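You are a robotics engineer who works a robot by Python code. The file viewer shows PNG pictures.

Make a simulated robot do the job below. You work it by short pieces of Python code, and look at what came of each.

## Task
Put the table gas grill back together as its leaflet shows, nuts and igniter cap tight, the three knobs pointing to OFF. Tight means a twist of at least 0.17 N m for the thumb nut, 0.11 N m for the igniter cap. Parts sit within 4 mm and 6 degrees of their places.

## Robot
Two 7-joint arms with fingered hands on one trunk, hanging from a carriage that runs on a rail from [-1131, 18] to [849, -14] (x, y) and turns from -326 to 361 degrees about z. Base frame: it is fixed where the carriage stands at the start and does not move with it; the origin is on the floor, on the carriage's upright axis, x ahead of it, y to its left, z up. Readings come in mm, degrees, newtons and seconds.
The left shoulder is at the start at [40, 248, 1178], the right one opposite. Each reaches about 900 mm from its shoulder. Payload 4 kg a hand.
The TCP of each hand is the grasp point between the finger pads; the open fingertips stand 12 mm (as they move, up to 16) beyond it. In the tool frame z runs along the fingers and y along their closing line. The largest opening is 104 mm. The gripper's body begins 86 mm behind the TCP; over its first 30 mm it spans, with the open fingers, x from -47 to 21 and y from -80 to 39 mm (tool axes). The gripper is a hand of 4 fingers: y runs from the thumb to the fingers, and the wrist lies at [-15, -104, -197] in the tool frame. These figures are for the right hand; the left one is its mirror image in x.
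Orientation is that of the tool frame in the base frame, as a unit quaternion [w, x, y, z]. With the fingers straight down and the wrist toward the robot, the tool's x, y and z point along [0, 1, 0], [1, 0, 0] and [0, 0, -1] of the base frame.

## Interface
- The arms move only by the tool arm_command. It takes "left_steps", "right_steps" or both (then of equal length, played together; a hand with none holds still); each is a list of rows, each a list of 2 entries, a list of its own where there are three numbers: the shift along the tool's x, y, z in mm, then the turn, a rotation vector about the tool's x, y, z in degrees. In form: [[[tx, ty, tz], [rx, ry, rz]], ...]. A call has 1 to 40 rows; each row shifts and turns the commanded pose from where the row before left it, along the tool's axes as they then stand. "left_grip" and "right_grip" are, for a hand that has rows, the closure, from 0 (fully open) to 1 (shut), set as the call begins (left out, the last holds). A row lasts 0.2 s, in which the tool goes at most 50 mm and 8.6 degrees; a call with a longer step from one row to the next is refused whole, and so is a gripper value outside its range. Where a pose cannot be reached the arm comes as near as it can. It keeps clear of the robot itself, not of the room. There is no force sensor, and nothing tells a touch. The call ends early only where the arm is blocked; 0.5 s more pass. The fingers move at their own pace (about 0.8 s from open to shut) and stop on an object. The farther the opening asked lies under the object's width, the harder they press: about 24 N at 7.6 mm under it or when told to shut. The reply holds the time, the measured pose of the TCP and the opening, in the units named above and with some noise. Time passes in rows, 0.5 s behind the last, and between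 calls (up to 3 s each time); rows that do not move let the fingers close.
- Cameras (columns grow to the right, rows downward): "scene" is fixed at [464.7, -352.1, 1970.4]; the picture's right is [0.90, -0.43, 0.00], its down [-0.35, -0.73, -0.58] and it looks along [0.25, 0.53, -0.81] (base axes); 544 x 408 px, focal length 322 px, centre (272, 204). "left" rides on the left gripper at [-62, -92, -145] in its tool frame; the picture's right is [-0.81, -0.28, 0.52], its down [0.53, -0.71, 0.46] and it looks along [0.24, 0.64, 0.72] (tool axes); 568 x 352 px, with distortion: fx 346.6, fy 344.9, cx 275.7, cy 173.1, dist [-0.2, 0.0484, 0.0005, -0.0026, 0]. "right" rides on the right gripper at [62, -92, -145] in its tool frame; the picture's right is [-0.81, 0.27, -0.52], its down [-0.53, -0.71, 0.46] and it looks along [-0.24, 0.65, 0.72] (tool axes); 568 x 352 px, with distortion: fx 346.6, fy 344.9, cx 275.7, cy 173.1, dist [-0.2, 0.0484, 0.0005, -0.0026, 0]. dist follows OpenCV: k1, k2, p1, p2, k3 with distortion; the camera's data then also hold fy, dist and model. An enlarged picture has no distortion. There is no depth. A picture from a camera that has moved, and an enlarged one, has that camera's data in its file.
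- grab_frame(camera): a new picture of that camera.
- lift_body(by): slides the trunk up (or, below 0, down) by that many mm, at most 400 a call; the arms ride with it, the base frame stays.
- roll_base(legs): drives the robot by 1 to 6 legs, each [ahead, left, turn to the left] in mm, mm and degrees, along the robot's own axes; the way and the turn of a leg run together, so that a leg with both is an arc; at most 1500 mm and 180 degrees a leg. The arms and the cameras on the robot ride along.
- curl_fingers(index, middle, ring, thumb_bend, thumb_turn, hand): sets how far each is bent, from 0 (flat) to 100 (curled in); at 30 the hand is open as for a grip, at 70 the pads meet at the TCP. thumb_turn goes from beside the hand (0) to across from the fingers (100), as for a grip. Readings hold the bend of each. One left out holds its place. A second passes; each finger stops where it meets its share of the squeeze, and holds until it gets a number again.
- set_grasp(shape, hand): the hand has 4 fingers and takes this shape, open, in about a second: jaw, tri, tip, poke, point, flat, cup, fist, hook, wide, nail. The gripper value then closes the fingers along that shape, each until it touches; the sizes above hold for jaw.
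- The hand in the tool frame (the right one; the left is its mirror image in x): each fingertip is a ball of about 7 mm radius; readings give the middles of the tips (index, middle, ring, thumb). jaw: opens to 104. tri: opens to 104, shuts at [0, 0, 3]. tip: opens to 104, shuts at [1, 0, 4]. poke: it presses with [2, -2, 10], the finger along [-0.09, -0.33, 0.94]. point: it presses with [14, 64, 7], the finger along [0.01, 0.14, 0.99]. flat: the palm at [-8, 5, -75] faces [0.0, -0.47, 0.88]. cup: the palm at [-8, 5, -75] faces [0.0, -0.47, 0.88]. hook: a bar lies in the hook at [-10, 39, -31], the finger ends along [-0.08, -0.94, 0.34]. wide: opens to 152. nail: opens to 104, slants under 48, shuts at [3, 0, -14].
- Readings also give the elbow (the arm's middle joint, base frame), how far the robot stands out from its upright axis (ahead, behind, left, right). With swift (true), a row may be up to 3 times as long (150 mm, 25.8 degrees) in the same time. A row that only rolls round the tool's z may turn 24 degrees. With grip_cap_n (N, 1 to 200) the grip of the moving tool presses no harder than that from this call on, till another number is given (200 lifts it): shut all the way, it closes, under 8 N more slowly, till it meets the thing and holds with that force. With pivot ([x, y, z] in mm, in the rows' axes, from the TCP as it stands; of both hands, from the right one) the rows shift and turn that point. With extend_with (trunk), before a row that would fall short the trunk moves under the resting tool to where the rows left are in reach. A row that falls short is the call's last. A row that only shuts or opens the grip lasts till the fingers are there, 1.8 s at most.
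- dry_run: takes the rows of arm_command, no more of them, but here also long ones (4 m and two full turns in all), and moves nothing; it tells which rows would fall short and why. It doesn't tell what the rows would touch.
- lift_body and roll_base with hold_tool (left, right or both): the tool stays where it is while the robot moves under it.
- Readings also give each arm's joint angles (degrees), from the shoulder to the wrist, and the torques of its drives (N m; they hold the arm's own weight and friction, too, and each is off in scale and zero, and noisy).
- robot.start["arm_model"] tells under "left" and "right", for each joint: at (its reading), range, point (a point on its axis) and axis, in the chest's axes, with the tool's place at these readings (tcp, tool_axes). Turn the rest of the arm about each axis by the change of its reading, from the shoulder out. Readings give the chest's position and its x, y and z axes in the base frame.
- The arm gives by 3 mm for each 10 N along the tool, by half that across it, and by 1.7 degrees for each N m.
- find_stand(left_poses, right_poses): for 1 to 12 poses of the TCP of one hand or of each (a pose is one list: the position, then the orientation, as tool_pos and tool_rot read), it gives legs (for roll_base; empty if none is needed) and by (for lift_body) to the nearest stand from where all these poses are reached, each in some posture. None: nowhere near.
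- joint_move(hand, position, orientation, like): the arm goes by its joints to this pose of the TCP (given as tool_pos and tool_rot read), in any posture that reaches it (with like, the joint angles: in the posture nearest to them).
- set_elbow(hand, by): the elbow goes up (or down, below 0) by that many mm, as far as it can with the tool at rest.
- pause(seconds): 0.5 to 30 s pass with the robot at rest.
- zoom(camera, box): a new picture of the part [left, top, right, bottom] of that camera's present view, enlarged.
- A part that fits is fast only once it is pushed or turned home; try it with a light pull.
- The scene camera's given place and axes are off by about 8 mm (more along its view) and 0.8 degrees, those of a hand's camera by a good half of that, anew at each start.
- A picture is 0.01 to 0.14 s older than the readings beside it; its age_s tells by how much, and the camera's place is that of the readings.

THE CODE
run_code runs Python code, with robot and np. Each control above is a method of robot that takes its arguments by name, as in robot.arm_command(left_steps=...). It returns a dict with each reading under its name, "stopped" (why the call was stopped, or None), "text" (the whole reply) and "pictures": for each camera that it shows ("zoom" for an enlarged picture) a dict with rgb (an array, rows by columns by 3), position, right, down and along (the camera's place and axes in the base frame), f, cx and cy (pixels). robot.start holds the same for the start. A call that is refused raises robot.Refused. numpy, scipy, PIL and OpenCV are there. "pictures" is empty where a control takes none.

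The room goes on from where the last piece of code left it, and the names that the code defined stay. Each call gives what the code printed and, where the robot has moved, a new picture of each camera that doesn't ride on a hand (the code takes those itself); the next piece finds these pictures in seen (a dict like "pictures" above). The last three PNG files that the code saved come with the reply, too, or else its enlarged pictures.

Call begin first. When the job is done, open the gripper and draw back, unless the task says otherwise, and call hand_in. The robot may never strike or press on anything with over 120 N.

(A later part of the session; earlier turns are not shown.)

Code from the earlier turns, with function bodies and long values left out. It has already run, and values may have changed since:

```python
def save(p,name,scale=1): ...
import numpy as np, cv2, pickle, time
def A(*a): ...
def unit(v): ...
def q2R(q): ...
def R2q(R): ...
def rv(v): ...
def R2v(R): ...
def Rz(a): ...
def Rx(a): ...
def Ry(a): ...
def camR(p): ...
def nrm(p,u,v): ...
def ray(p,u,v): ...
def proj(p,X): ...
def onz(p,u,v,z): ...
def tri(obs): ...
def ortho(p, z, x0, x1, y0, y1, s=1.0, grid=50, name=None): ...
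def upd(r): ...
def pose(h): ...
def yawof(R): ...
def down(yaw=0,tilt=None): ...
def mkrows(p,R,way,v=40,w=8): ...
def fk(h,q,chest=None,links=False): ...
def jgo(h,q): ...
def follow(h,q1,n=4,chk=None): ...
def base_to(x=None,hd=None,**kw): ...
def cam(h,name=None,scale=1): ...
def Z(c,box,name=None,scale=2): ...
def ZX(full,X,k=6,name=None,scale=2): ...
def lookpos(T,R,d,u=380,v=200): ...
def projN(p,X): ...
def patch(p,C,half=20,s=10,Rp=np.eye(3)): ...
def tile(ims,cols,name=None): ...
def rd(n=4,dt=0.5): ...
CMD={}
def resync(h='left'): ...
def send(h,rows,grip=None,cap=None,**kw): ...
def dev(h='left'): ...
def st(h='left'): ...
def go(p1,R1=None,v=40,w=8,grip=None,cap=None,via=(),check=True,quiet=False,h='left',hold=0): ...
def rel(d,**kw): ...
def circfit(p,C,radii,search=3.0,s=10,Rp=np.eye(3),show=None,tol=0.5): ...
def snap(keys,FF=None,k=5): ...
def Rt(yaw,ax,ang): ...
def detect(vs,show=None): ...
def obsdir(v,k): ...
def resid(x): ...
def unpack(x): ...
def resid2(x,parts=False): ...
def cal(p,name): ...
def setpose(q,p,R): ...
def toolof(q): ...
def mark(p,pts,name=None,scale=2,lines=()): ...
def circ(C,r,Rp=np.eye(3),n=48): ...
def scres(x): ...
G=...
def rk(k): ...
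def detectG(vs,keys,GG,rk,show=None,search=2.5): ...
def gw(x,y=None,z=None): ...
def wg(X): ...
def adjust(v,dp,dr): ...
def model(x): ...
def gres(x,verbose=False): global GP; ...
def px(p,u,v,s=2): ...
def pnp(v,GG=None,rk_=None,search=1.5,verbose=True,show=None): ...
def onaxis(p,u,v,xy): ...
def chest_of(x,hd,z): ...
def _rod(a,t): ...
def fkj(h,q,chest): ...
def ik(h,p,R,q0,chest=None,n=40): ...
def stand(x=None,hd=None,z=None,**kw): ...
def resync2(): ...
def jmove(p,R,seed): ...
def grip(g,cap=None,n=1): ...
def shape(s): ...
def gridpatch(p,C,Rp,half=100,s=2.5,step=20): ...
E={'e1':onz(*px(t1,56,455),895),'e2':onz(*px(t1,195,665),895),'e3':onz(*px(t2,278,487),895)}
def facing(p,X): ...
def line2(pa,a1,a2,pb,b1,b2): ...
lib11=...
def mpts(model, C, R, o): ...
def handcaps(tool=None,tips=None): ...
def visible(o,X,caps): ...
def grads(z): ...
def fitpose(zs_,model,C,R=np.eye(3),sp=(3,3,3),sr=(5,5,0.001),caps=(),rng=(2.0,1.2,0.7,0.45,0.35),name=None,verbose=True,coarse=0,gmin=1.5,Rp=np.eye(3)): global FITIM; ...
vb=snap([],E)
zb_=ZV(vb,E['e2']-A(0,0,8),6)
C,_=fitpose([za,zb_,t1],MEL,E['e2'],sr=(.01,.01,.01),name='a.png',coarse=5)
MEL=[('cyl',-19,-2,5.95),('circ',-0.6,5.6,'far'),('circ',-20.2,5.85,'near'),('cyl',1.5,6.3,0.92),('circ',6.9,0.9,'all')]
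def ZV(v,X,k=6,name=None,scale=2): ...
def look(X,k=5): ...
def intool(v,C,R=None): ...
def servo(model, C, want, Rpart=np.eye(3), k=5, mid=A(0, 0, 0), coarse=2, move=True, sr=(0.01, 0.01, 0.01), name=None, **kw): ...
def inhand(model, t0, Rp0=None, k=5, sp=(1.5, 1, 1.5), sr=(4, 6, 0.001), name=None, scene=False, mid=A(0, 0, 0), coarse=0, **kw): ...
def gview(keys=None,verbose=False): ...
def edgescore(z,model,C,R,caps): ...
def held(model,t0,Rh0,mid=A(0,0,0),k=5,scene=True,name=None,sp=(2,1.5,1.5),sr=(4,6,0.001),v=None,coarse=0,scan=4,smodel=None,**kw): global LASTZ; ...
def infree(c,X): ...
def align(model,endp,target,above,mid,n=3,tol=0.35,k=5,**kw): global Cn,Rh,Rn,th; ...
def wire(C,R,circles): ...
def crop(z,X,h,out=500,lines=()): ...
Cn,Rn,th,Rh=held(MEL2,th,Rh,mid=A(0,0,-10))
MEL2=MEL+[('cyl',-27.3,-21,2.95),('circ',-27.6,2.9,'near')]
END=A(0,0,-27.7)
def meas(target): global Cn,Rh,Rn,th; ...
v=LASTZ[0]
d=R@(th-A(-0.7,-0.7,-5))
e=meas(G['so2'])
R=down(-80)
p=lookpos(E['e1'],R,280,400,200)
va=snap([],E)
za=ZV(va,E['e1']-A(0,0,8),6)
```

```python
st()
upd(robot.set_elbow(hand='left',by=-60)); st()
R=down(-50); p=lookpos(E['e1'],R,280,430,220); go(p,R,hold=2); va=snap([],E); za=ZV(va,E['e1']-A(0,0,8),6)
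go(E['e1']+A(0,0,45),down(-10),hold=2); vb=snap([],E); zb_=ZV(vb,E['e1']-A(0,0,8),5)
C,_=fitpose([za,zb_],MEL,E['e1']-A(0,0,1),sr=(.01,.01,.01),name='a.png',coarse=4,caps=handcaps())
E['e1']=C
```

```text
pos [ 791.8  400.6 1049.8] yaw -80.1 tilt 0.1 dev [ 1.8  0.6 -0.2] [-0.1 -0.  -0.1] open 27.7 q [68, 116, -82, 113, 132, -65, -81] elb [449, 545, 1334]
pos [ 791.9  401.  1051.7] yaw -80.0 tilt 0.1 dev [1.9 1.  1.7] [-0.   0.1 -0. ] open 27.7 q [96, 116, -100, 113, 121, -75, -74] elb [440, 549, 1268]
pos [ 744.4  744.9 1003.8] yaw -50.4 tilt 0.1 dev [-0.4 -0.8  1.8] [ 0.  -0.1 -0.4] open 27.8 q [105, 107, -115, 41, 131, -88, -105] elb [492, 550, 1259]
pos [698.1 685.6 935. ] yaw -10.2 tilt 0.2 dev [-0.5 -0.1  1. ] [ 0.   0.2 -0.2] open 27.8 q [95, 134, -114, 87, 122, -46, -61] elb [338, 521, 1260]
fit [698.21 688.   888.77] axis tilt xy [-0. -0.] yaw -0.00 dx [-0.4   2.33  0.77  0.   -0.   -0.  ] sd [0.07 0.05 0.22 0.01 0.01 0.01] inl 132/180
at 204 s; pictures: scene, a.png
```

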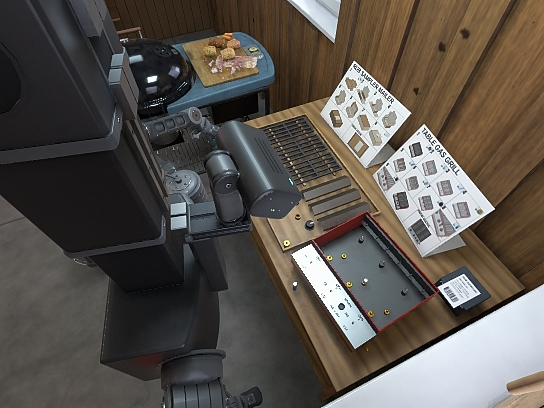

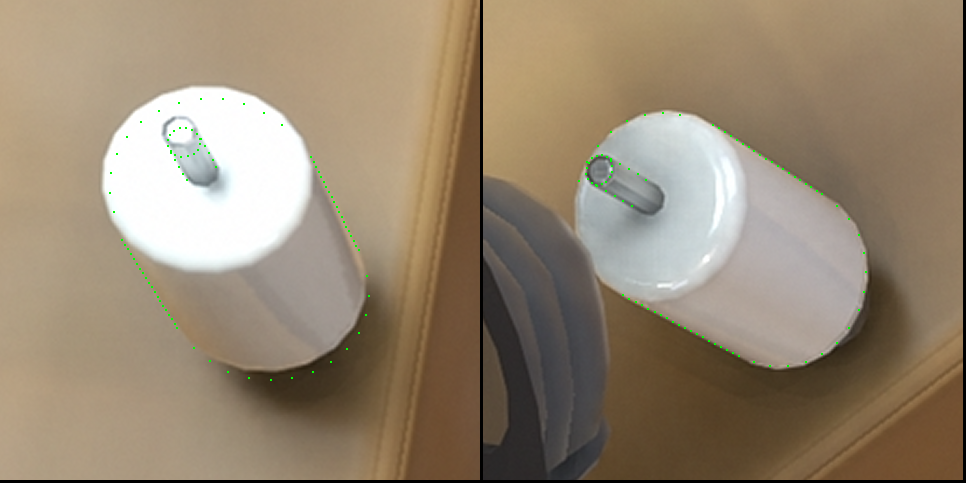

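```python
def pick_el(C,xo=-0.9,zt=-4.5,yaw=None):
    global th,Rh
    C=A(C); C[2]=888.2
    if yaw is not None: go(C+A(0,0,40),down(yaw),hold=1)
    C,_,_=servo(MEL,C,(xo,-0.7,25),mid=A(0,0,-8),coarse=3); C[2]=888.2
    rel((0,0,-15),v=8,check=False,quiet=True,hold=1)
    C,_,_=servo(MEL,C,(xo,-0.7,10),mid=A(0,0,-8),move=False); C[2]=888.2
    v,z=look(C); t=intool(v,fitpose([z],MEL,C,sp=(2,2,0.2),sr=(.01,.01,.01),caps=handcaps(),verbose=False)[0]); R=CMD['left'][1]
    rel(R@(t-A(xo,-0.7,zt)),v=4,check=False,quiet=True,hold=1)
    for i in range(3):
        C,_,e=servo(MEL,C,(xo,-0.7,zt),mid=A(0,0,-8),move=False,coarse=0); C[2]=888.2
        if abs((R.T@e)[0])<0.4 and np.linalg.norm(e)<1.5: break
        rel(e,check=False,quiet=True,hold=1)
    i0=FITIM[0]
    grip(0.83); grip(1.0,cap=5,n=2); grip(1.0,cap=8,n=1)
    th,Rh=inhand(MEL,(xo,-0.7,zt),mid=A(0,0,-8),sp=(1,0.5,0.5)); i1=FITIM[0]
    rel((0,0,40),v=10,check=False,quiet=True)
    th,Rh=inhand(MEL,th,mid=A(0,0,-8),sp=(1,0.5,0.5)); i2=FITIM[0]
    tile([i0,i1,i2],3,'b.png')
pick_el(E['e1'])
```

```text
fit [698.41 688.12 888.26] axis tilt xy [0. 0.] yaw 0.00 dx [ 0.2   0.12  0.06 -0.    0.    0.  ] sd [0.17 0.1  0.29 0.01 0.01 0.01] inl 88/89
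 in tool [ 2.35  0.29 46.96] error (base) [  1.47   3.   -21.97]
fit [697.92 688.18 888.24] axis tilt xy [0. 0.] yaw 0.00 dx [-0.49  0.06  0.04 -0.    0.    0.  ] sd [0.21 0.1  0.29 0.01 0.01 0.01] inl 72/77
 in tool [-1.96 -1.57  8.41] error (base) [-1.04 -0.89  1.59]
fit [697.52 687.93 888.25] axis tilt xy [0. 0.] yaw -0.00 dx [-0.4  -0.24  0.05 -0.    0.   -0.  ] sd [0.22 0.11 0.29 0.01 0.01 0.01] inl 86/89
 in tool [-1.15 -1.28 -3.99] error (base) [-0.62 -0.14 -0.51]
open 15.8 tips [[-1.2, 15.7, 4.1], [8.6, -4.5, -46.9], [24.7, -7.6, -54.4], [0.4, -16.8, 3.3]] bend [63.0, 93.0, 95.0, 64.0, 100.0]
open 5.1 tips [[-1.0, 11.1, 4.1], [9.2, -3.6, -51.7], [25.3, -6.5, -60.9], [-0.7, -11.9, 2.4]] bend [66.0, 96.0, 99.0, 68.0, 100.0]
open 3.7 tips [[-0.3, 10.2, 5.4], [7.9, -2.0, -57.9], [24.7, -5.9, -64.8], [0.7, -11.1, 2.7]] bend [66.0, 100.0, 100.0, 68.0, 100.0]
 in hand: origin [-1.21 -0.3  -4.72] axis lean (tool x,y) deg [-0.09 -3.64] open 3.7
 in hand: origin [-1.31 -0.25 -4.72] axis lean (tool x,y) deg [ 0.07 -3.63] open 3.7
at 212 s; pictures: scene, b.png
```

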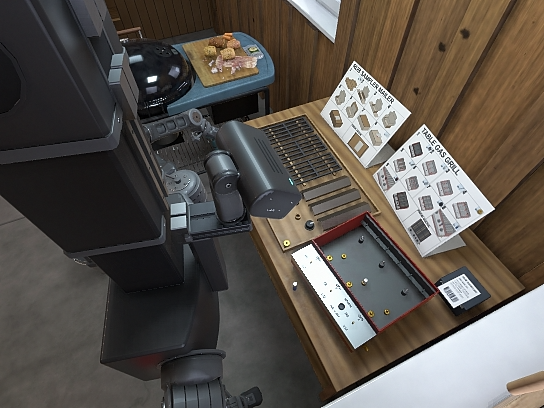

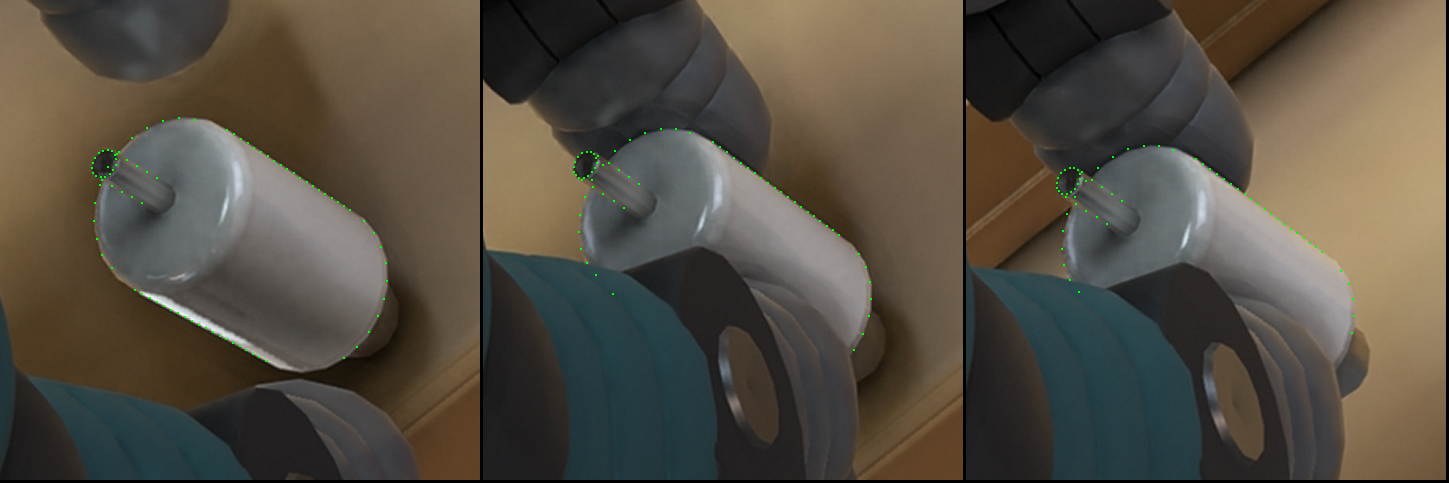

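```python
lib15=r'''
class Part: pass
PT=Part()
def setpart(model,end,mid,k=5,sr=(4,6,0.001)):
    PT.model,PT.end,PT.mid,PT.k,PT.sr=model,A(end),A(mid),k,sr
def meas(target,coarse=0,scene=True,scan=3):
    global Cn,Rn,th,Rh
    Cn,Rn,th,Rh=held(PT.model,th,Rh,mid=PT.mid,k=PT.k,sr=PT.sr,name='a.png',v=gview(),coarse=coarse,scene=scene,scan=scan)
    e=Cn+Rn@PT.end-target; print('   end',e); return e
def level(frac=1.0,dz=0):
    # turn the tool about the part's end so that the part stands upright
    w=np.cross(Rn[:,2],[0,0,1]); dR=rv(np.degrees(w)*frac); p,R=CMD['left']; piv=p+R@(th+Rh@PT.end)
    go(piv+dR@(p-piv)+A(0,0,dz),dR@R,check=False,quiet=True,hold=1)
def bounce(d,up=4.0):
    p,R=CMD['left']; d=A(d); top=p+A(d[0],d[1],max(d[2],0)+up)
    go(p+d,R,via=[(top,None,10)],v=2.5,check=False,quiet=True,hold=1)
def hover(target,above=1.8,tol=0.35,n=5,e=None,**kw):
    if e is None: e=meas(target,**kw)
    for i in range(n):
        if np.linalg.norm(e[:2])<tol and e[2]<above+1.5: return e
        d=A(0,0,above)-e
        if d[2]<-6: rel((d[0],d[1],d[2]+4),v=10,check=False,quiet=True); rel((0,0,-4),v=2.5,check=False,quiet=True,hold=1)
        else: bounce(d)
        e=meas(target,**kw)
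    return e
'''
open('lib.py','a').write(lib15); exec(lib15)
REFS=['so1','so3','st1','st2','st3','nz1','nz2']
setpart(MEL2,END,(0,0,-10))
go(A(790,400,1050),down(-60),via=[(CMD['left'][0]+A(0,0,60),None)],quiet=True)
go(A(890,180,1060),down(-60),quiet=True)
go(G['so1']+A(0,0,45),down(-45),via=[(G['so1']+A(0,0,150),down(-45))],hold=3)
e=meas(G['so1'],coarse=2,scan=4)
level(); e=meas(G['so1'])
```

```text
pos [917.4  22.9 950. ] yaw -45.1 tilt 0.3 dev [-1.6  2.1  0.1] [-0.3  0.1 -0.1] open 3.7 q [74, 57, -94, 113, 52, -46, 39] elb [723, 425, 1231]
 held at [917.49  21.95 952.83] lean [ 2.66 -2.17] | in hand [-0.76  0.3  -2.91] [-0.12 -3.51] open 3.7 t 218.2
   end [-2.82  2.22 20.24]
 held at [916.66  21.86 953.14] lean [-0.44  0.68] | in hand [-0.87 -0.34 -3.18] [-0.45 -2.38] open 4.7 t 219.0
   end [-2.15  0.76 20.5 ]
at 219 s; pictures: scene, a.png
```

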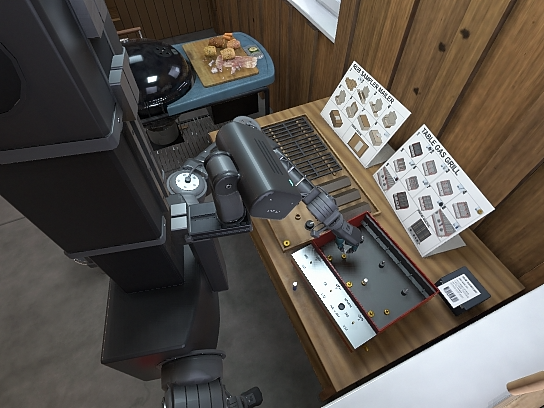

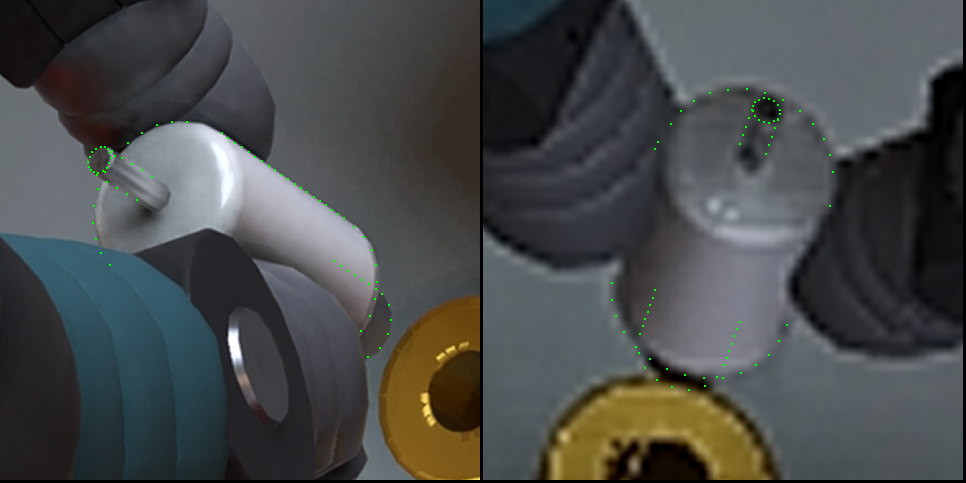

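```python
import inspect
src=lib11.replace("'far':s<-0.1}","'far':s<-0.1,'near2':s>0.55,'far2':s<-0.55}"); exec(src); open('lib.py','a').write(src)
MEL2=MEL+[('circ',-27.6,2.9,'near2')]
setpart(MEL2,END,(0,0,-10))
e=hover(G['so1'])
if np.linalg.norm(e[:2])<0.5:
    rel((0,0,-e[2]-3),v=1.5,check=False,hold=1); e=meas(G['so1'])
```

```text
held at [916.66  21.88 953.18] lean [-0.35  0.64] | in hand [-0.86 -0.36 -3.23] [-0.49 -2.47] open 4.7 t 219.0
   end [-2.19  0.8  20.54]
 held at [919.67  22.09 934.93] lean [-0.76  0.92] | in hand [-1.08 -0.68 -3.69] [-0.54 -2.32] open 4.7 t 220.6
   end [1.02 0.87 2.3 ]
 held at [919.48  21.13 934.03] lean [-0.65  0.92] | in hand [-0.93 -0.44 -3.29] [-0.55 -2.37] open 4.7 t 221.5
   end [ 0.77 -0.09  1.4 ]
 held at [918.74  20.34 934.56] lean [-0.5   0.91] | in hand [-0.85 -0.36 -3.25] [-0.7  -2.51] open 4.7 t 222.6
   end [-0.05 -0.87  1.93]
 held at [918.54  20.6  934.03] lean [-0.7   0.93] | in hand [-0.97 -0.55 -3.45] [-0.5  -2.32] open 4.7 t 223.5
   end [-0.14 -0.62  1.4 ]
 held at [918.81  22.28 934.2 ] lean [-0.79  1.04] | in hand [-0.85 -0.37 -3.14] [-0.57 -2.19] open 4.7 t 224.4
   end [0.17 1.   1.57]
at 224 s; pictures: scene, a.png
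```

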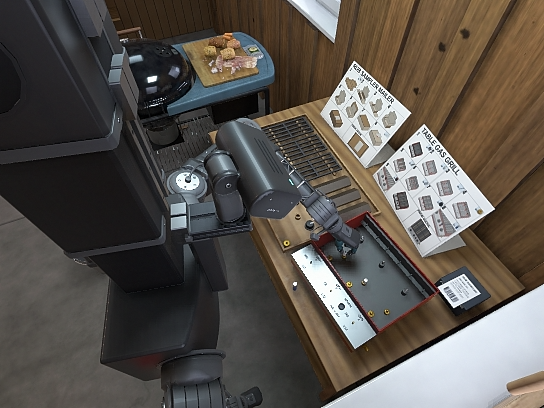

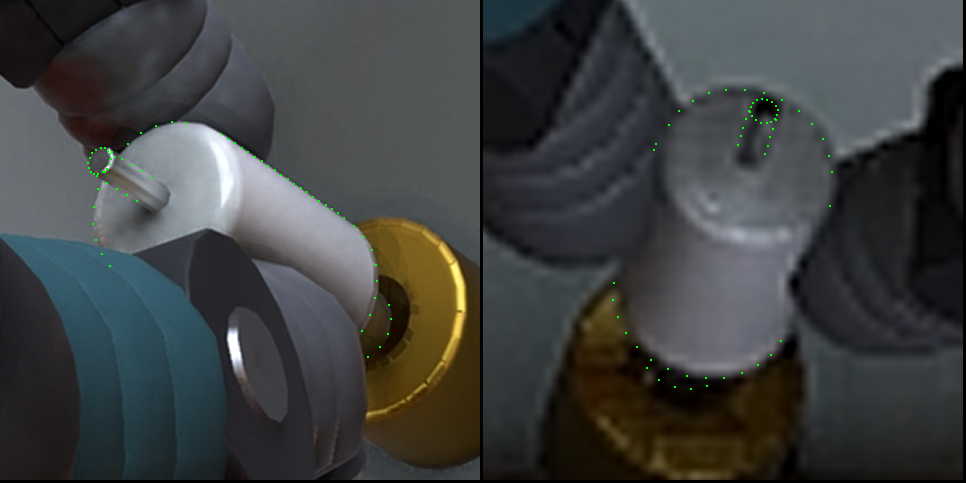

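```python
lib16=r'''
def hover(target,above=1.5,tol=0.4,n=10,e=None,gain=0.6,**kw):
    if e is None: e=meas(target,**kw)
    for i in range(n):
        if np.linalg.norm(e[:2])<tol and e[2]<above+1.5: return e
        d=A(0,0,above)-e
        if np.linalg.norm(e[:2])<1.5: d[:2]*=gain
        if d[2]<-6: rel((d[0],d[1],d[2]+4),v=10,check=False,quiet=True); rel((0,0,-4),v=2.5,check=False,quiet=True,hold=1)
        else: bounce(d,up=3)
        e=meas(target,**kw)
    return e
'''
open('lib.py','a').write(lib16); exec(lib16)
e=hover(G['so1'],e=e,tol=0.45)
if np.linalg.norm(e[:2])<0.5:
    rel((0,0,-e[2]-3),v=1.5,check=False,hold=1); e=meas(G['so1'])
    if e[2]<-1.5: rel((0,0,-7.6-e[2]-3),v=1.5,check=False,hold=1); e=meas(G['so1'])
```

```text
held at [917.93  21.08 935.6 ] lean [-0.94  0.92] | in hand [-1.16 -0.81 -3.87] [-0.42 -2.17] open 4.7 t 225.4
   end [-0.64 -0.13  2.97]
 held at [918.19  21.56 933.57] lean [-0.73  0.95] | in hand [-1.08 -0.73 -3.69] [-0.49 -2.28] open 4.7 t 226.2
   end [-0.48  0.33  0.94]
 held at [919.37  21.03 934.22] lean [-0.82  0.92] | in hand [-0.95 -0.47 -3.31] [-0.5 -2.3] open 4.7 t 227.2
   end [ 0.74 -0.18  1.59]
 held at [918.91  20.83 934.57] lean [-0.82  0.93] | in hand [-1.05 -0.65 -3.63] [-0.5  -2.29] open 4.7 t 228.2
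   end [ 0.28 -0.39  1.94]
 held at [919.62  21.85 933.75] lean [0.06 1.64] | in hand [-0.88 -0.49 -3.33] [-1.58 -2.36] open 4.7 t 229.1
   end [0.57 0.28 1.12]
 held at [919.14  21.09 934.65] lean [-0.85  0.94] | in hand [-0.94 -0.48 -3.21] [-0.46 -2.22] open 4.7 t 230.0
   end [ 0.53 -0.14  2.02]
 held at [918.1   21.39 934.23] lean [-1.13  1.12] | in hand [-1.15 -0.83 -3.75] [-0.41 -1.94] open 4.7 t 231.1
   end [-0.37  0.08  1.6 ]
pos [918.8  20.6 925.9] yaw -45.1 tilt 3.6 dev [ 1.  -0.6  0.7] [-0.1 -0.2 -0.1] open 4.7 q [70, 58, -95, 113, 44, -41, 43] elb [719, 424, 1218]
 held at [918.63  22.05 929.65] lean [-0.23  1.81] | in hand [-1.07 -0.79 -3.75] [-1.51 -2.12] open 4.7 t 232.2
   end [-0.28  0.4  -2.97]
pos [918.3  20.4 921.5] yaw -45.1 tilt 3.9 dev [ 0.5 -0.8  4. ] [-0.2 -0.4 -0. ] open 5.3 q [70, 57, -95, 112, 43, -41, 43] elb [719, 423, 1215]
 held at [918.95  20.87 926.48] lean [-1.1   0.36] | in hand [-1.21 -0.38 -4.38] [ 0.02 -2.77] open 5.3 t 233.8
   end [ 0.46 -0.07 -6.15]
at 234 s; pictures: scene, a.png
```

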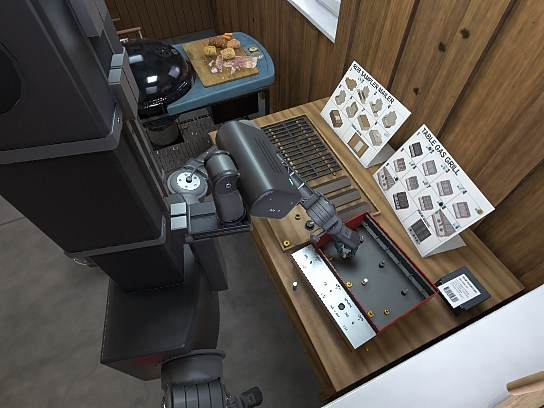

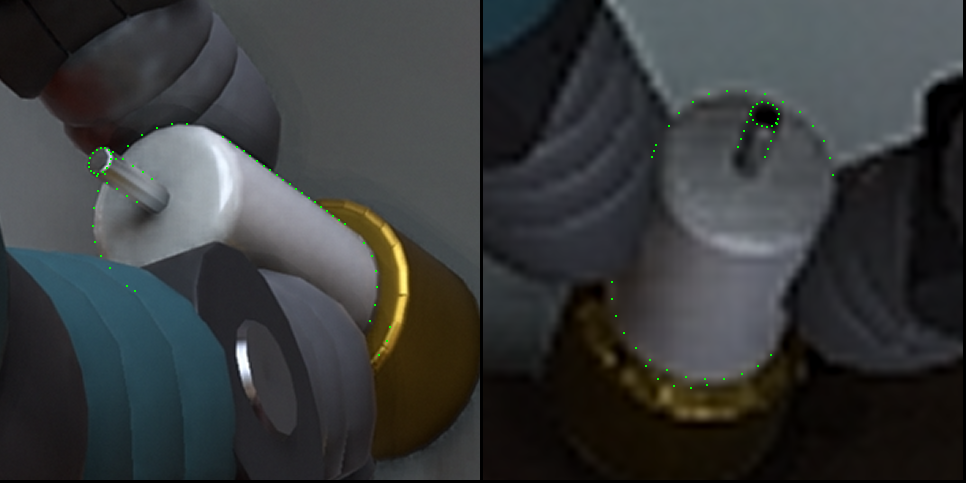

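```python
def seat_el(so):
    grip(1.0,cap=20,n=2); e=meas(G[so])
    d=dev()[0][2]; rel((0,0,-max(1.0,6-d)),v=1,check=False,hold=2); e=meas(G[so])
    d=dev()[0][2]; rel((0,0,d),v=2,check=False,quiet=True); grip(1.0,cap=3,n=2); e0=meas(G[so]); t0=th.copy()
    rel((0,0,4),v=2,check=False,hold=1); e=meas(G[so]); print('part rose',e[2]-e0[2],'hand rose vs part',th[2]-t0[2])
seat_el('so1')
```

```text
open 4.6 tips [[-2.1, 8.8, 3.9], [7.6, -1.5, -58.0], [25.6, -3.9, -66.0], [-0.6, -11.1, 3.1]] bend [68.0, 100.0, 100.0, 68.0, 100.0]
 held at [918.45  20.62 926.6 ] lean [-0.82  0.3 ] | in hand [-1.65 -0.49 -5.09] [-0.14 -3.  ] open 4.6 t 234.5
   end [-0.18 -0.29 -6.03]
pos [918.4  20.6 921. ] yaw -45.1 tilt 4.0 dev [ 0.6 -0.6  5.6] [-0.3 -0.5 -0. ] open 4.7 q [70, 57, -95, 112, 43, -41, 44] elb [721, 427, 1213]
 held at [918.88  20.87 926.41] lean [-0.5   0.29] | in hand [-1.47 -0.31 -4.85] [-0.31 -3.26] open 4.7 t 235.6
   end [ 0.1  -0.04 -6.23]
open 5.1 tips [[-1.5, 9.7, 4.9], [8.4, -1.3, -58.5], [25.6, -3.9, -66.0], [-1.4, -12.6, 2.7]] bend [66.0, 100.0, 100.0, 68.0, 100.0]
 held at [919.01  20.92 926.17] lean [-0.6   0.29] | in hand [-1.38  0.55 -3.77] [-0.22 -2.97] open 5.1 t 237.3
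   end [ 0.27  0.01 -6.46]
pos [918.3  20.6 923.9] yaw -44.9 tilt 3.5 dev [ 0.5 -0.6 -1.1] [ 0.1 -0.2  0.1] open 6.5 q [70, 57, -94, 112, 43, -41, 43] elb [719, 429, 1216]
 held at [918.86  20.82 926.46] lean [-0.57  0.35] | in hand [-0.88  0.84 -2.44] [-0.35 -2.82] open 6.5 t 238.3
   end [ 0.11 -0.12 -6.18]
part rose 0.28169385130775026 hand rose vs part 1.3388505838234455
at 238 s; pictures: scene, a.png
```

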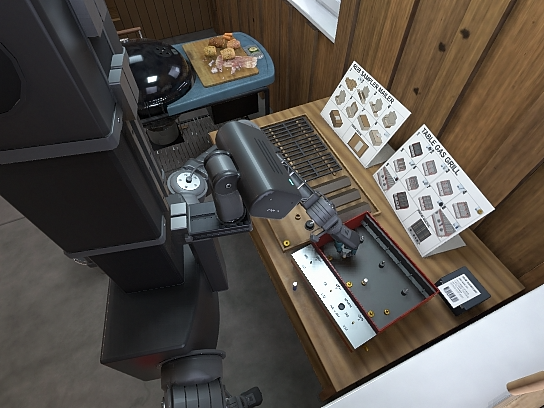

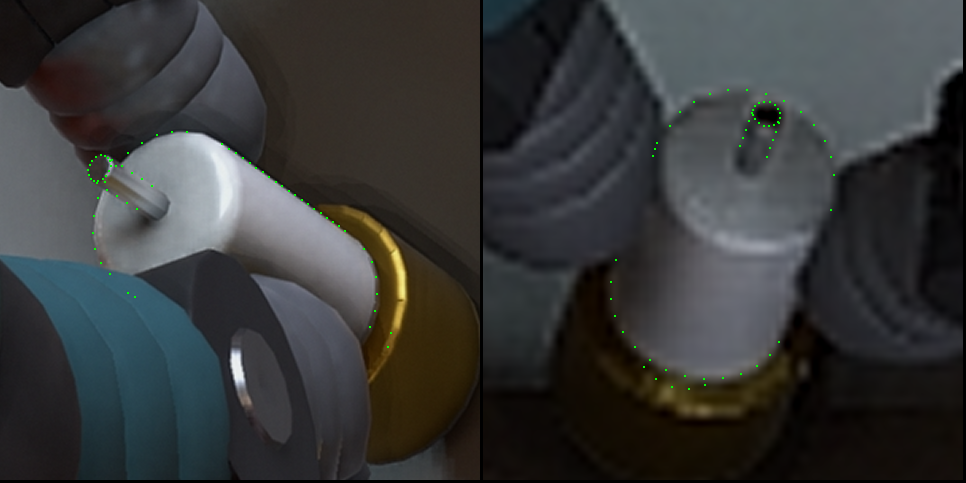

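```python
grip(0.74,n=2); rel((0,0,30),v=10,check=False,quiet=True)
R=down(-70); p=lookpos(G['so1']+A(0,-50,0),R,270,390,170); p[2]=max(p[2],1010); go(p,R,via=[(A(*CMD['left'][0][:2],1015),None)],hold=2)
MSO=[('circ',0,7.8,'near'),('cyl',-9,-1,7.95)]
def el_height(so,v):
    z=ZV(v,G[so]+A(0,0,10),6)
    Cs,_=fitpose([z],MSO,G[so],sp=(2,2,0.01),sr=(.01,.01,.01),verbose=False); a=FITIM[0]
    Ce,Re=fitpose([z],MEL,Cs+A(0,0,20.5),sp=(0.05,0.05,3),sr=(.01,.01,.01),verbose=False)
    print(so,'socket off',Cs-G[so],'top above socket',Ce-Cs); return [a,FITIM[0]]
v={'full':cam('left'),'z':{}}
tile(el_height('so1',v)+el_height('so2',v),2,'a.png');
```

```text
open 25.1 tips [[-0.5, 20.6, 4.2], [8.0, -4.0, -48.6], [25.2, -7.8, -55.5], [0.1, -22.9, 2.8]] bend [58.0, 94.0, 95.0, 60.0, 100.0]
pos [ 968.4   43.3 1010. ] yaw -70.1 tilt 0.4 dev [ 1.4 -0.2  0. ] [ 0.1  0.4 -0.1] open 25.2 q [82, 57, -91, 98, 96, -47, -19] elb [730, 423, 1258]
so1 socket off [-0.27 -0.28 -0.  ] top above socket [-0.01 -0.01 20.8 ]
so2 socket off [-0.17 -0.3  -0.  ] top above socket [-0.01 -0.   20.76]
at 243 s; pictures: scene, a.png
```

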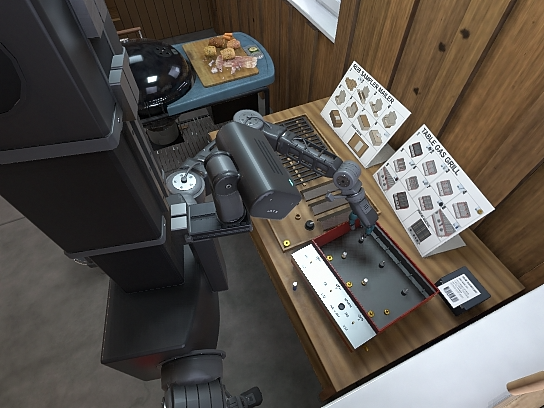

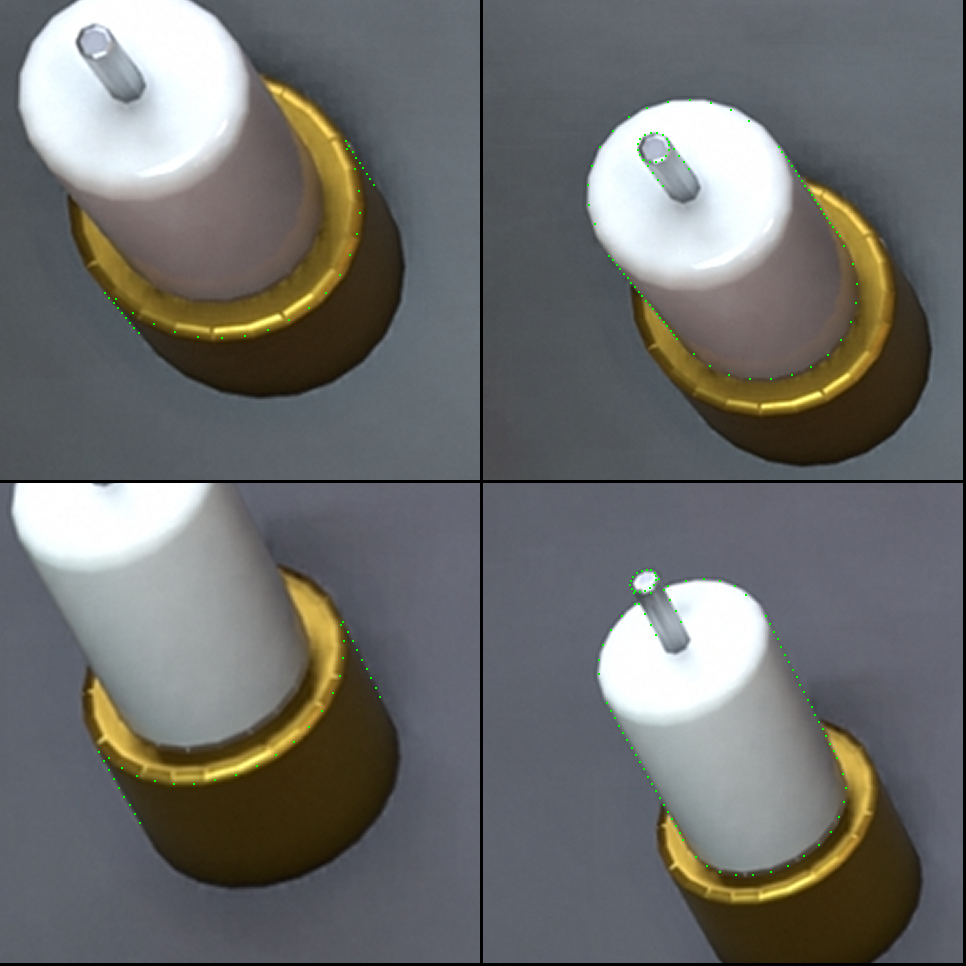

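```python
go(A(890,180,1060),down(-80),quiet=True)
go(A(734.2,333.2,930),down(-92),via=[(A(750,333,1020),down(-92))],hold=2)
pick_el(A(734.2,333.2,888.2),xo=-0.3,zt=-2.8)
```

```text
pos [737.  332.3 930.2] yaw -91.7 tilt 0.2 dev [ 2.8 -0.9  0.2] [0.  0.2 0.3] open 25.2 q [75, 110, -106, 121, 121, -52, -89] elb [473, 550, 1304]
fit [734.12 333.04 888.27] axis tilt xy [ 0. -0.] yaw 0.00 dx [-0.08 -0.16  0.07  0.    0.    0.  ] sd [0.12 0.17 0.29 0.01 0.01 0.01] inl 85/93
 in tool [-1.87 -1.16 41.8 ] error (base) [ -1.62   0.49 -16.79]
fit [734.13 333.87 888.2 ] axis tilt xy [ 0. -0.] yaw -0.00 dx [ 0.02  0.83  0.    0.    0.   -0.  ] sd [0.13 0.19 0.29 0.01 0.01 0.01] inl 82/93
 in tool [-0.39  0.88  9.12] error (base) [-0.13 -1.57  0.88]
fit [734.1  333.61 888.23] axis tilt xy [0. 0.] yaw 0.00 dx [-0.04 -0.26  0.03 -0.    0.    0.  ] sd [0.14 0.21 0.29 0.01 0.01 0.01] inl 83/90
 in tool [ 0.43 -0.59 -1.69] error (base) [ 0.72 -0.14 -1.11]
fit [733.54 333.34 888.19] axis tilt xy [0. 0.] yaw 0.00 dx [-0.56 -0.27 -0.01 -0.    0.    0.  ] sd [0.14 0.21 0.29 0.01 0.01 0.01] inl 81/89
 in tool [ 0.15 -1.08 -3.27] error (base) [0.46 0.37 0.47]
fit [734.04 333.89 888.17] axis tilt xy [0. 0.] yaw 0.00 dx [ 0.5   0.55 -0.03 -0.    0.    0.  ] sd [0.14 0.22 0.29 0.01 0.01 0.01] inl 76/81
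 in tool [-0.66 -0.66 -3.84] error (base) [-0.35 -0.02  1.04]
open 21.2 tips [[-0.1, 12.5, 3.6], [8.7, -4.6, -51.5], [25.3, -6.1, -60.1], [-1.6, -16.7, 2.3]] bend [66.0, 96.0, 98.0, 62.0, 100.0]
open 15.2 tips [[-1.2, 12.1, 3.1], [8.5, -4.6, -54.5], [24.1, -6.8, -62.1], [-1.5, -13.9, 2.2]] bend [67.0, 98.0, 99.0, 64.0, 100.0]
open 14.5 tips [[-1.1, 11.2, 3.0], [8.5, -4.6, -54.5], [24.7, -7.1, -61.0], [-1.5, -13.9, 2.2]] bend [67.0, 97.0, 99.0, 65.0, 100.0]
 in hand: origin [-0.45 -0.44 -3.  ] axis lean (tool x,y) deg [-0.25 -0.05] open 14.5
 in hand: origin [-0.11 -0.48 -3.  ] axis lean (tool x,y) deg [ 0.25 -0.87] open 12.9
at 254 s; pictures: scene, b.png
```

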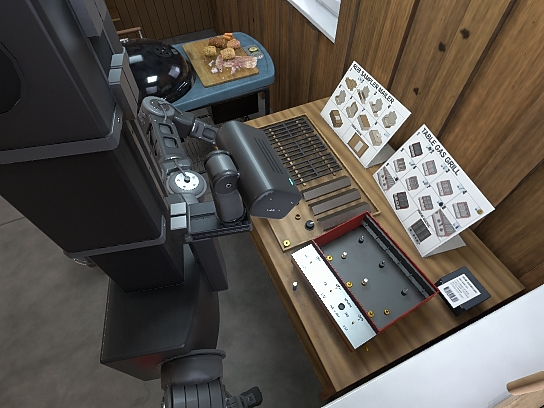

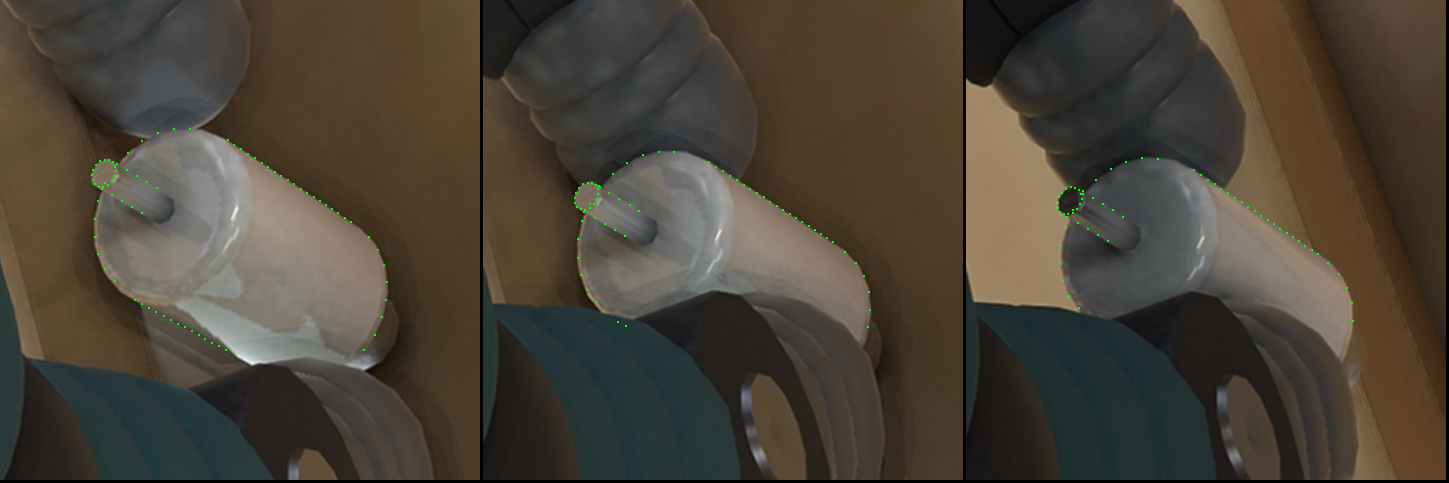

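```python
REFS=['so3','st1','st2','st3','nz2','nz3','ign','k3']
go(A(800,300,1060),down(-85),via=[(CMD['left'][0]+A(0,0,80),None)],quiet=True)
go(A(890,150,1060),down(-70),quiet=True)
go(gw(48,-70,990),down(-55),via=[(gw(48,-50,1060),down(-55))],hold=3)
e=meas(G['so3'],coarse=2,scan=4); e=meas(G['so3'])
go(G['so3']+A(0,0,42),down(-33),via=[(G['so3']+A(0,0,85),down(-33))],hold=3)
e=meas(G['so3'],scan=1.5); cam('left','b.png',2); ZX(cam('scene'),G['so3']+A(0,0,50),5,'c.png');
```

```text
pos [ 933.5 -145.6  989.4] yaw -55.3 tilt 0.1 dev [ 1.6 -1.9 -0.6] [ 0.  -0.1 -0.3] open 9.2 q [78, 30, -91, 94, 62, -51, 30] elb [788, 285, 1229]
 held at [ 932.67 -144.47  990.97] lean [ 1.06 -2.35] | in hand [-0.26 -0.68 -2.38] [ 0.4  -2.47] open 9.2 t 260.3
   end [-4.95 67.16 58.36]
 held at [ 932.62 -144.47  991.06] lean [ 1.17 -2.44] | in hand [-0.3  -0.71 -2.48] [ 0.36 -2.6 ] open 9.2 t 260.3
   end [-5.05 67.2  58.46]
pos [ 937.  -212.   946.9] yaw -33.4 tilt 0.2 dev [-0.1 -1.5 -0. ] [ 0.   0.2 -0.4] open 9.7 q [75, 15, -93, 82, 44, -60, 61] elb [787, 202, 1205]
 held at [ 936.11 -210.94  950.54] lean [ 0.35 -0.16] | in hand [-1.02 -1.72 -3.56] [ 0.03 -0.26] open 9.7 t 262.0
   end [-1.17 -0.37 17.9 ]
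at 262 s; pictures: scene, a.png, b.png, c.png
```

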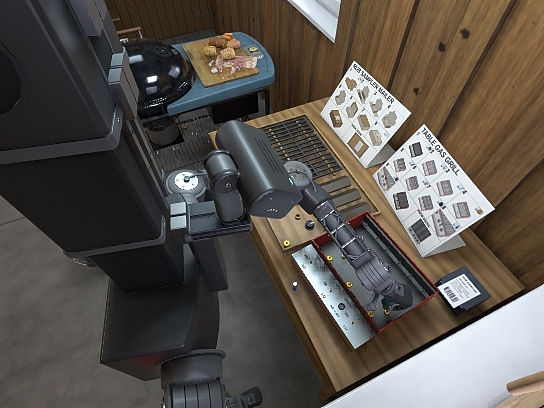

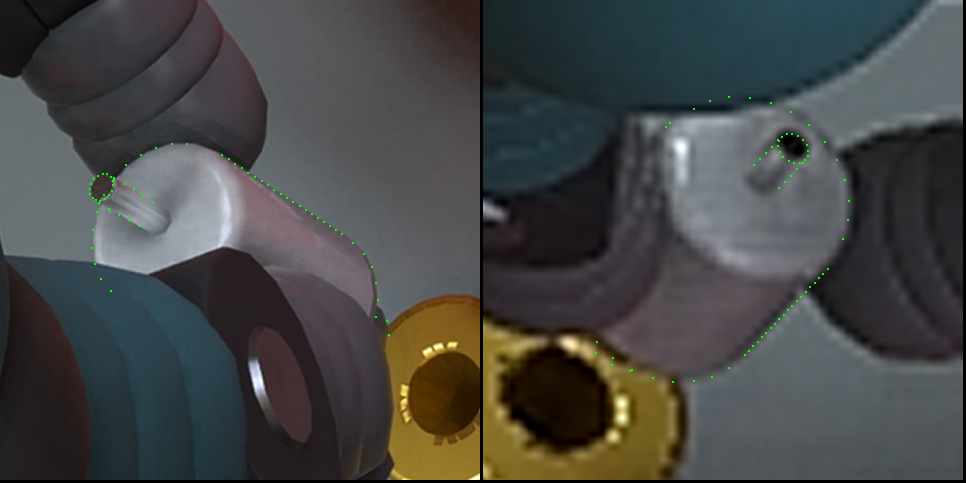

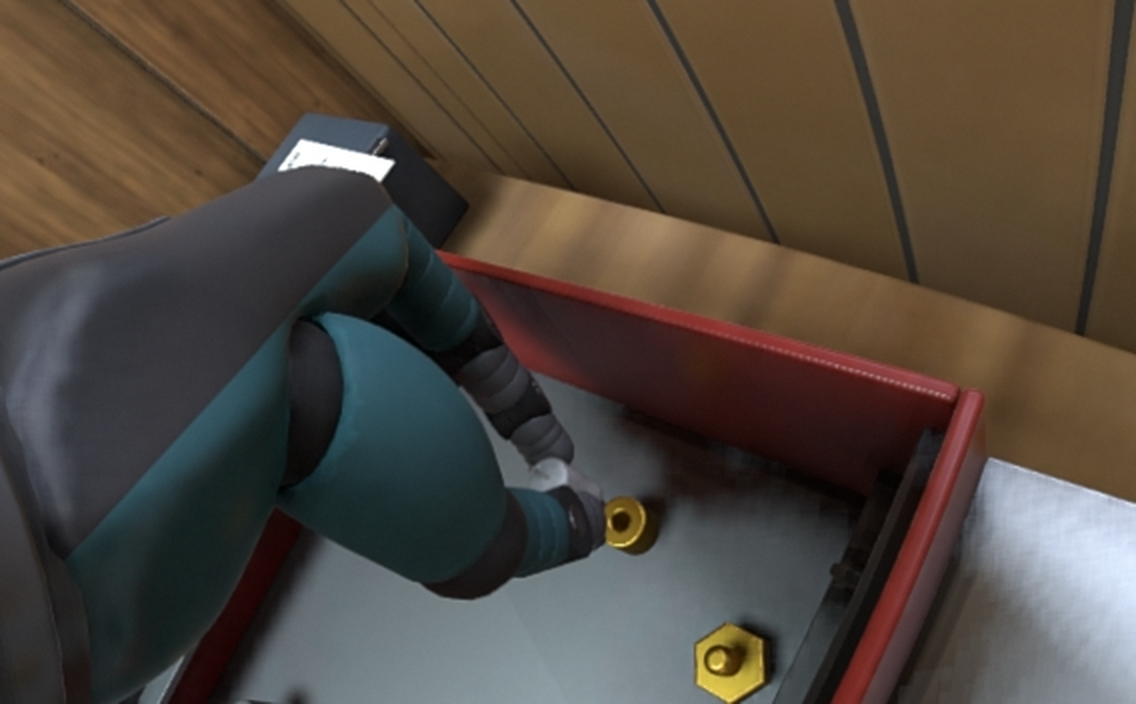

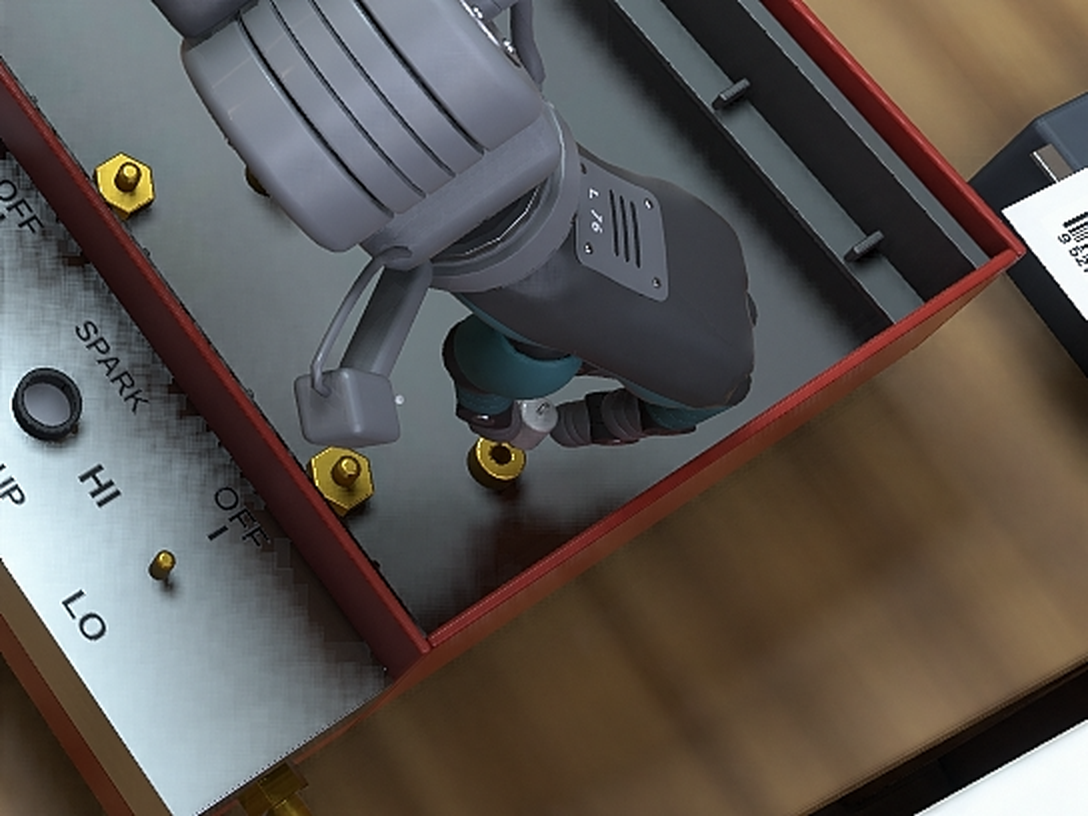

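```python
e=hover(G['so3'],e=e,tol=0.4,scan=1.5)
if np.linalg.norm(e[:2])<0.5:
    rel((0,0,-e[2]-3),v=1.5,check=False,hold=1); e=meas(G['so3'],scan=1.5)
    if e[2]<-1.8: rel((0,0,-7.6-e[2]-2),v=1.5,check=False,hold=1); e=meas(G['so3'],scan=1.5)
```

```text
held at [ 938.41 -210.06  934.36] lean [-0.98 -0.4 ] | in hand [-0.49 -0.82 -2.24] [0.98 0.65] open 9.6 t 263.3
   end [1.78 0.63 1.73]
 held at [ 936.16 -209.82  933.8 ] lean [-1.21  0.98] | in hand [-0.3  -1.55 -2.85] [-0.07  1.67] open 8.7 t 264.4
   end [-0.36  0.2   1.18]
 held at [ 936.73 -210.22  934.33] lean [-0.17 -0.15] | in hand [-0.5  -1.   -2.99] [0.27 0.16] open 9.3 t 265.3
   end [-0.29  0.35  1.69]
 held at [ 936.63 -210.68  934.43] lean [ 0.01 -0.29] | in hand [-0.57 -1.08 -3.14] [ 0.29 -0.07] open 9.3 t 266.2
   end [-0.48 -0.05  1.79]
 held at [ 936.62 -210.72  934.69] lean [-0.03 -0.25] | in hand [-0.6  -1.13 -3.18] [ 0.28 -0.01] open 9.3 t 267.1
   end [-0.47 -0.11  2.05]
 held at [ 938.38 -210.93  932.04] lean [ 1.24 -0.2 ] | in hand [-0.12 -0.37 -2.26] [-0.43 -1.03] open 9.3 t 268.1
   end [ 0.67 -0.34 -0.59]
 held at [ 936.45 -210.76  936.46] lean [ 0.64 -0.45] | in hand [-0.73 -1.25 -3.49] [ 0.13 -0.65] open 9.3 t 269.0
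   end [-0.96 -0.05  3.83]
 held at [ 937.31 -209.5   933.25] lean [1.26 1.3 ] | in hand [-0.41 -1.02 -3.09] [-1.71 -0.25] open 9.4 t 270.1
   end [-0.4   0.37  0.63]
 held at [ 937.91 -210.03  934.59] lean [2.23 1.37] | in hand [-0.38 -1.   -3.18] [-2.3  -1.02] open 9.4 t 271.0
   end [-0.27 -0.2   1.98]
pos [ 937.9 -211.6  925.2] yaw -33.4 tilt 0.2 dev [ 0.5 -0.5 -0.1] [ 0.   0.2 -0.4] open 9.4 q [72, 14, -93, 80, 42, -58, 60] elb [781, 197, 1191]
 held at [ 936.78 -210.93  929.94] lean [ 1.3  -0.49] | in hand [-0.84 -1.41 -3.87] [-0.25 -1.24] open 9.4 t 272.1
   end [-0.95 -0.2  -2.69]
pos [ 937.9 -212.1  923.9] yaw -33.3 tilt 0.2 dev [ 0.5 -1.   5.6] [-0.2 -0.1 -0.3] open 6.8 q [73, 14, -94, 80, 42, -57, 61] elb [780, 195, 1195]
 held at [ 936.06 -210.81  928.2 ] lean [ 0.13 -0.13] | in hand [-0.99 -2.17 -4.85] [ 0.18 -0.3 ] open 6.8 t 273.8
   end [-1.11 -0.25 -4.44]
at 274 s; pictures: scene, a.png
```

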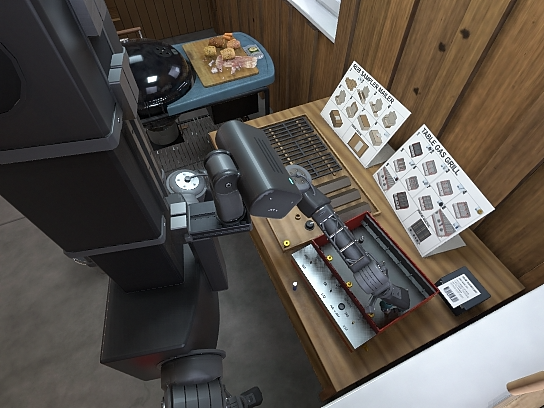

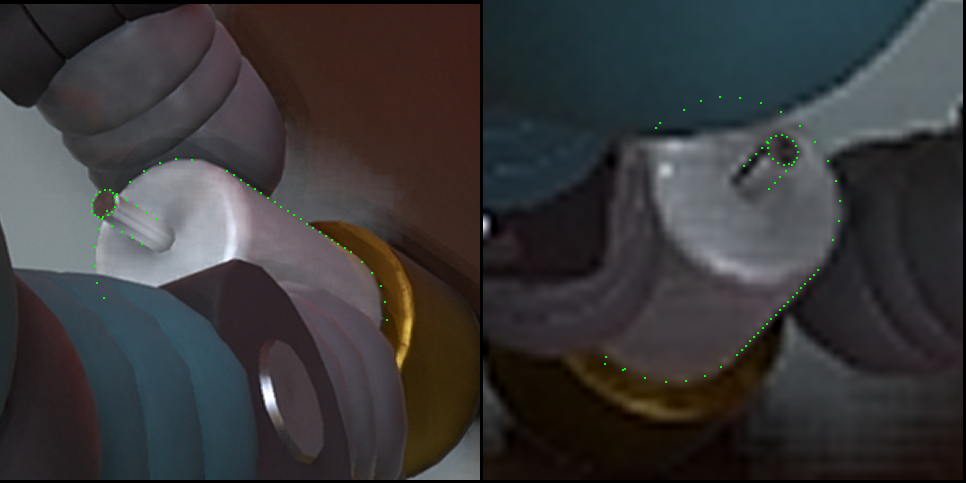

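```python
seat_el('so3')
grip(0.78,n=2); rel((0,0,30),v=10,check=False,quiet=True)
R=down(-70); p=lookpos(G['so3']+A(0,40,0),R,270,390,170); p[2]=max(p[2],1010); go(p,R,via=[(A(*CMD['left'][0][:2],1015),None)],hold=2)
v={'full':cam('left'),'z':{}}
tile(el_height('so3',v)+el_height('so2',v),2,'a.png');
```

```text
open 8.1 tips [[-1.4, 9.0, 3.1], [8.6, -1.6, -58.0], [25.0, -4.7, -65.3], [-1.8, -11.3, 2.3]] bend [69.0, 100.0, 100.0, 66.0, 100.0]
 held at [ 935.93 -210.78  928.18] lean [ 0.03 -0.12] | in hand [-0.87 -2.   -5.58] [ 0.26 -0.11] open 8.1 t 274.5
   end [-1.19 -0.22 -4.46]
pos [ 937.4 -211.2  921.3] yaw -33.4 tilt 0.3 dev [ 0.  -0.1  4. ] [-0.3 -0.  -0.4] open 8.3 q [73, 14, -94, 80, 42, -57, 61] elb [782, 196, 1193]
 held at [ 936.38 -210.54  927.07] lean [0.01 0.04] | in hand [-0.78 -2.1  -5.56] [ 0.18 -0.09] open 8.3 t 275.2
   end [-0.73 -0.06 -5.57]
open 9.7 tips [[-2.1, 9.4, 4.2], [8.4, -2.2, -58.5], [25.0, -4.7, -65.3], [-2.1, -11.9, 2.5]] bend [68.0, 100.0, 100.0, 66.0, 100.0]
 held at [ 936.9  -210.42  926.46] lean [0.38 0.11] | in hand [ 0.18 -1.46 -4.32] [-0.05 -0.19] open 9.7 t 276.6
   end [-0.38  0.02 -6.18]
pos [ 937.4 -210.8  923.4] yaw -33.4 tilt 0.4 dev [ 0.   0.3 -1.9] [-0.1  0.4 -0.4] open 9.3 q [73, 14, -94, 80, 43, -58, 61] elb [780, 195, 1190]
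 held at [ 936.27 -210.62  927.47] lean [0.09 0.07] | in hand [-0.8  -1.45 -3.38] [0.13 0.17] open 9.3 t 277.6
   end [-0.88 -0.15 -5.17]
part rose 1.0116234314197072 hand rose vs part 0.9402611310755824
open 22.0 tips [[-1.3, 17.5, 3.8], [8.4, -4.5, -49.0], [24.6, -7.3, -55.8], [0.2, -20.3, 2.9]] bend [61.0, 94.0, 95.0, 61.0, 100.0]
pos [ 988.1  -98.5 1010.6] yaw -70.2 tilt 0.0 dev [ 3.  -0.8  0.6] [ 0.  -0.  -0.2] open 22.0 q [78, 34, -85, 83, 85, -50, -9] elb [783, 306, 1230]
so3 socket off [ 0.23 -0.1  -0.  ] top above socket [-0.   -0.   20.75]
so2 socket off [ 0.1  -0.17 -0.  ] top above socket [-0.02 -0.01 20.84]
at 282 s; pictures: scene, a.png
```

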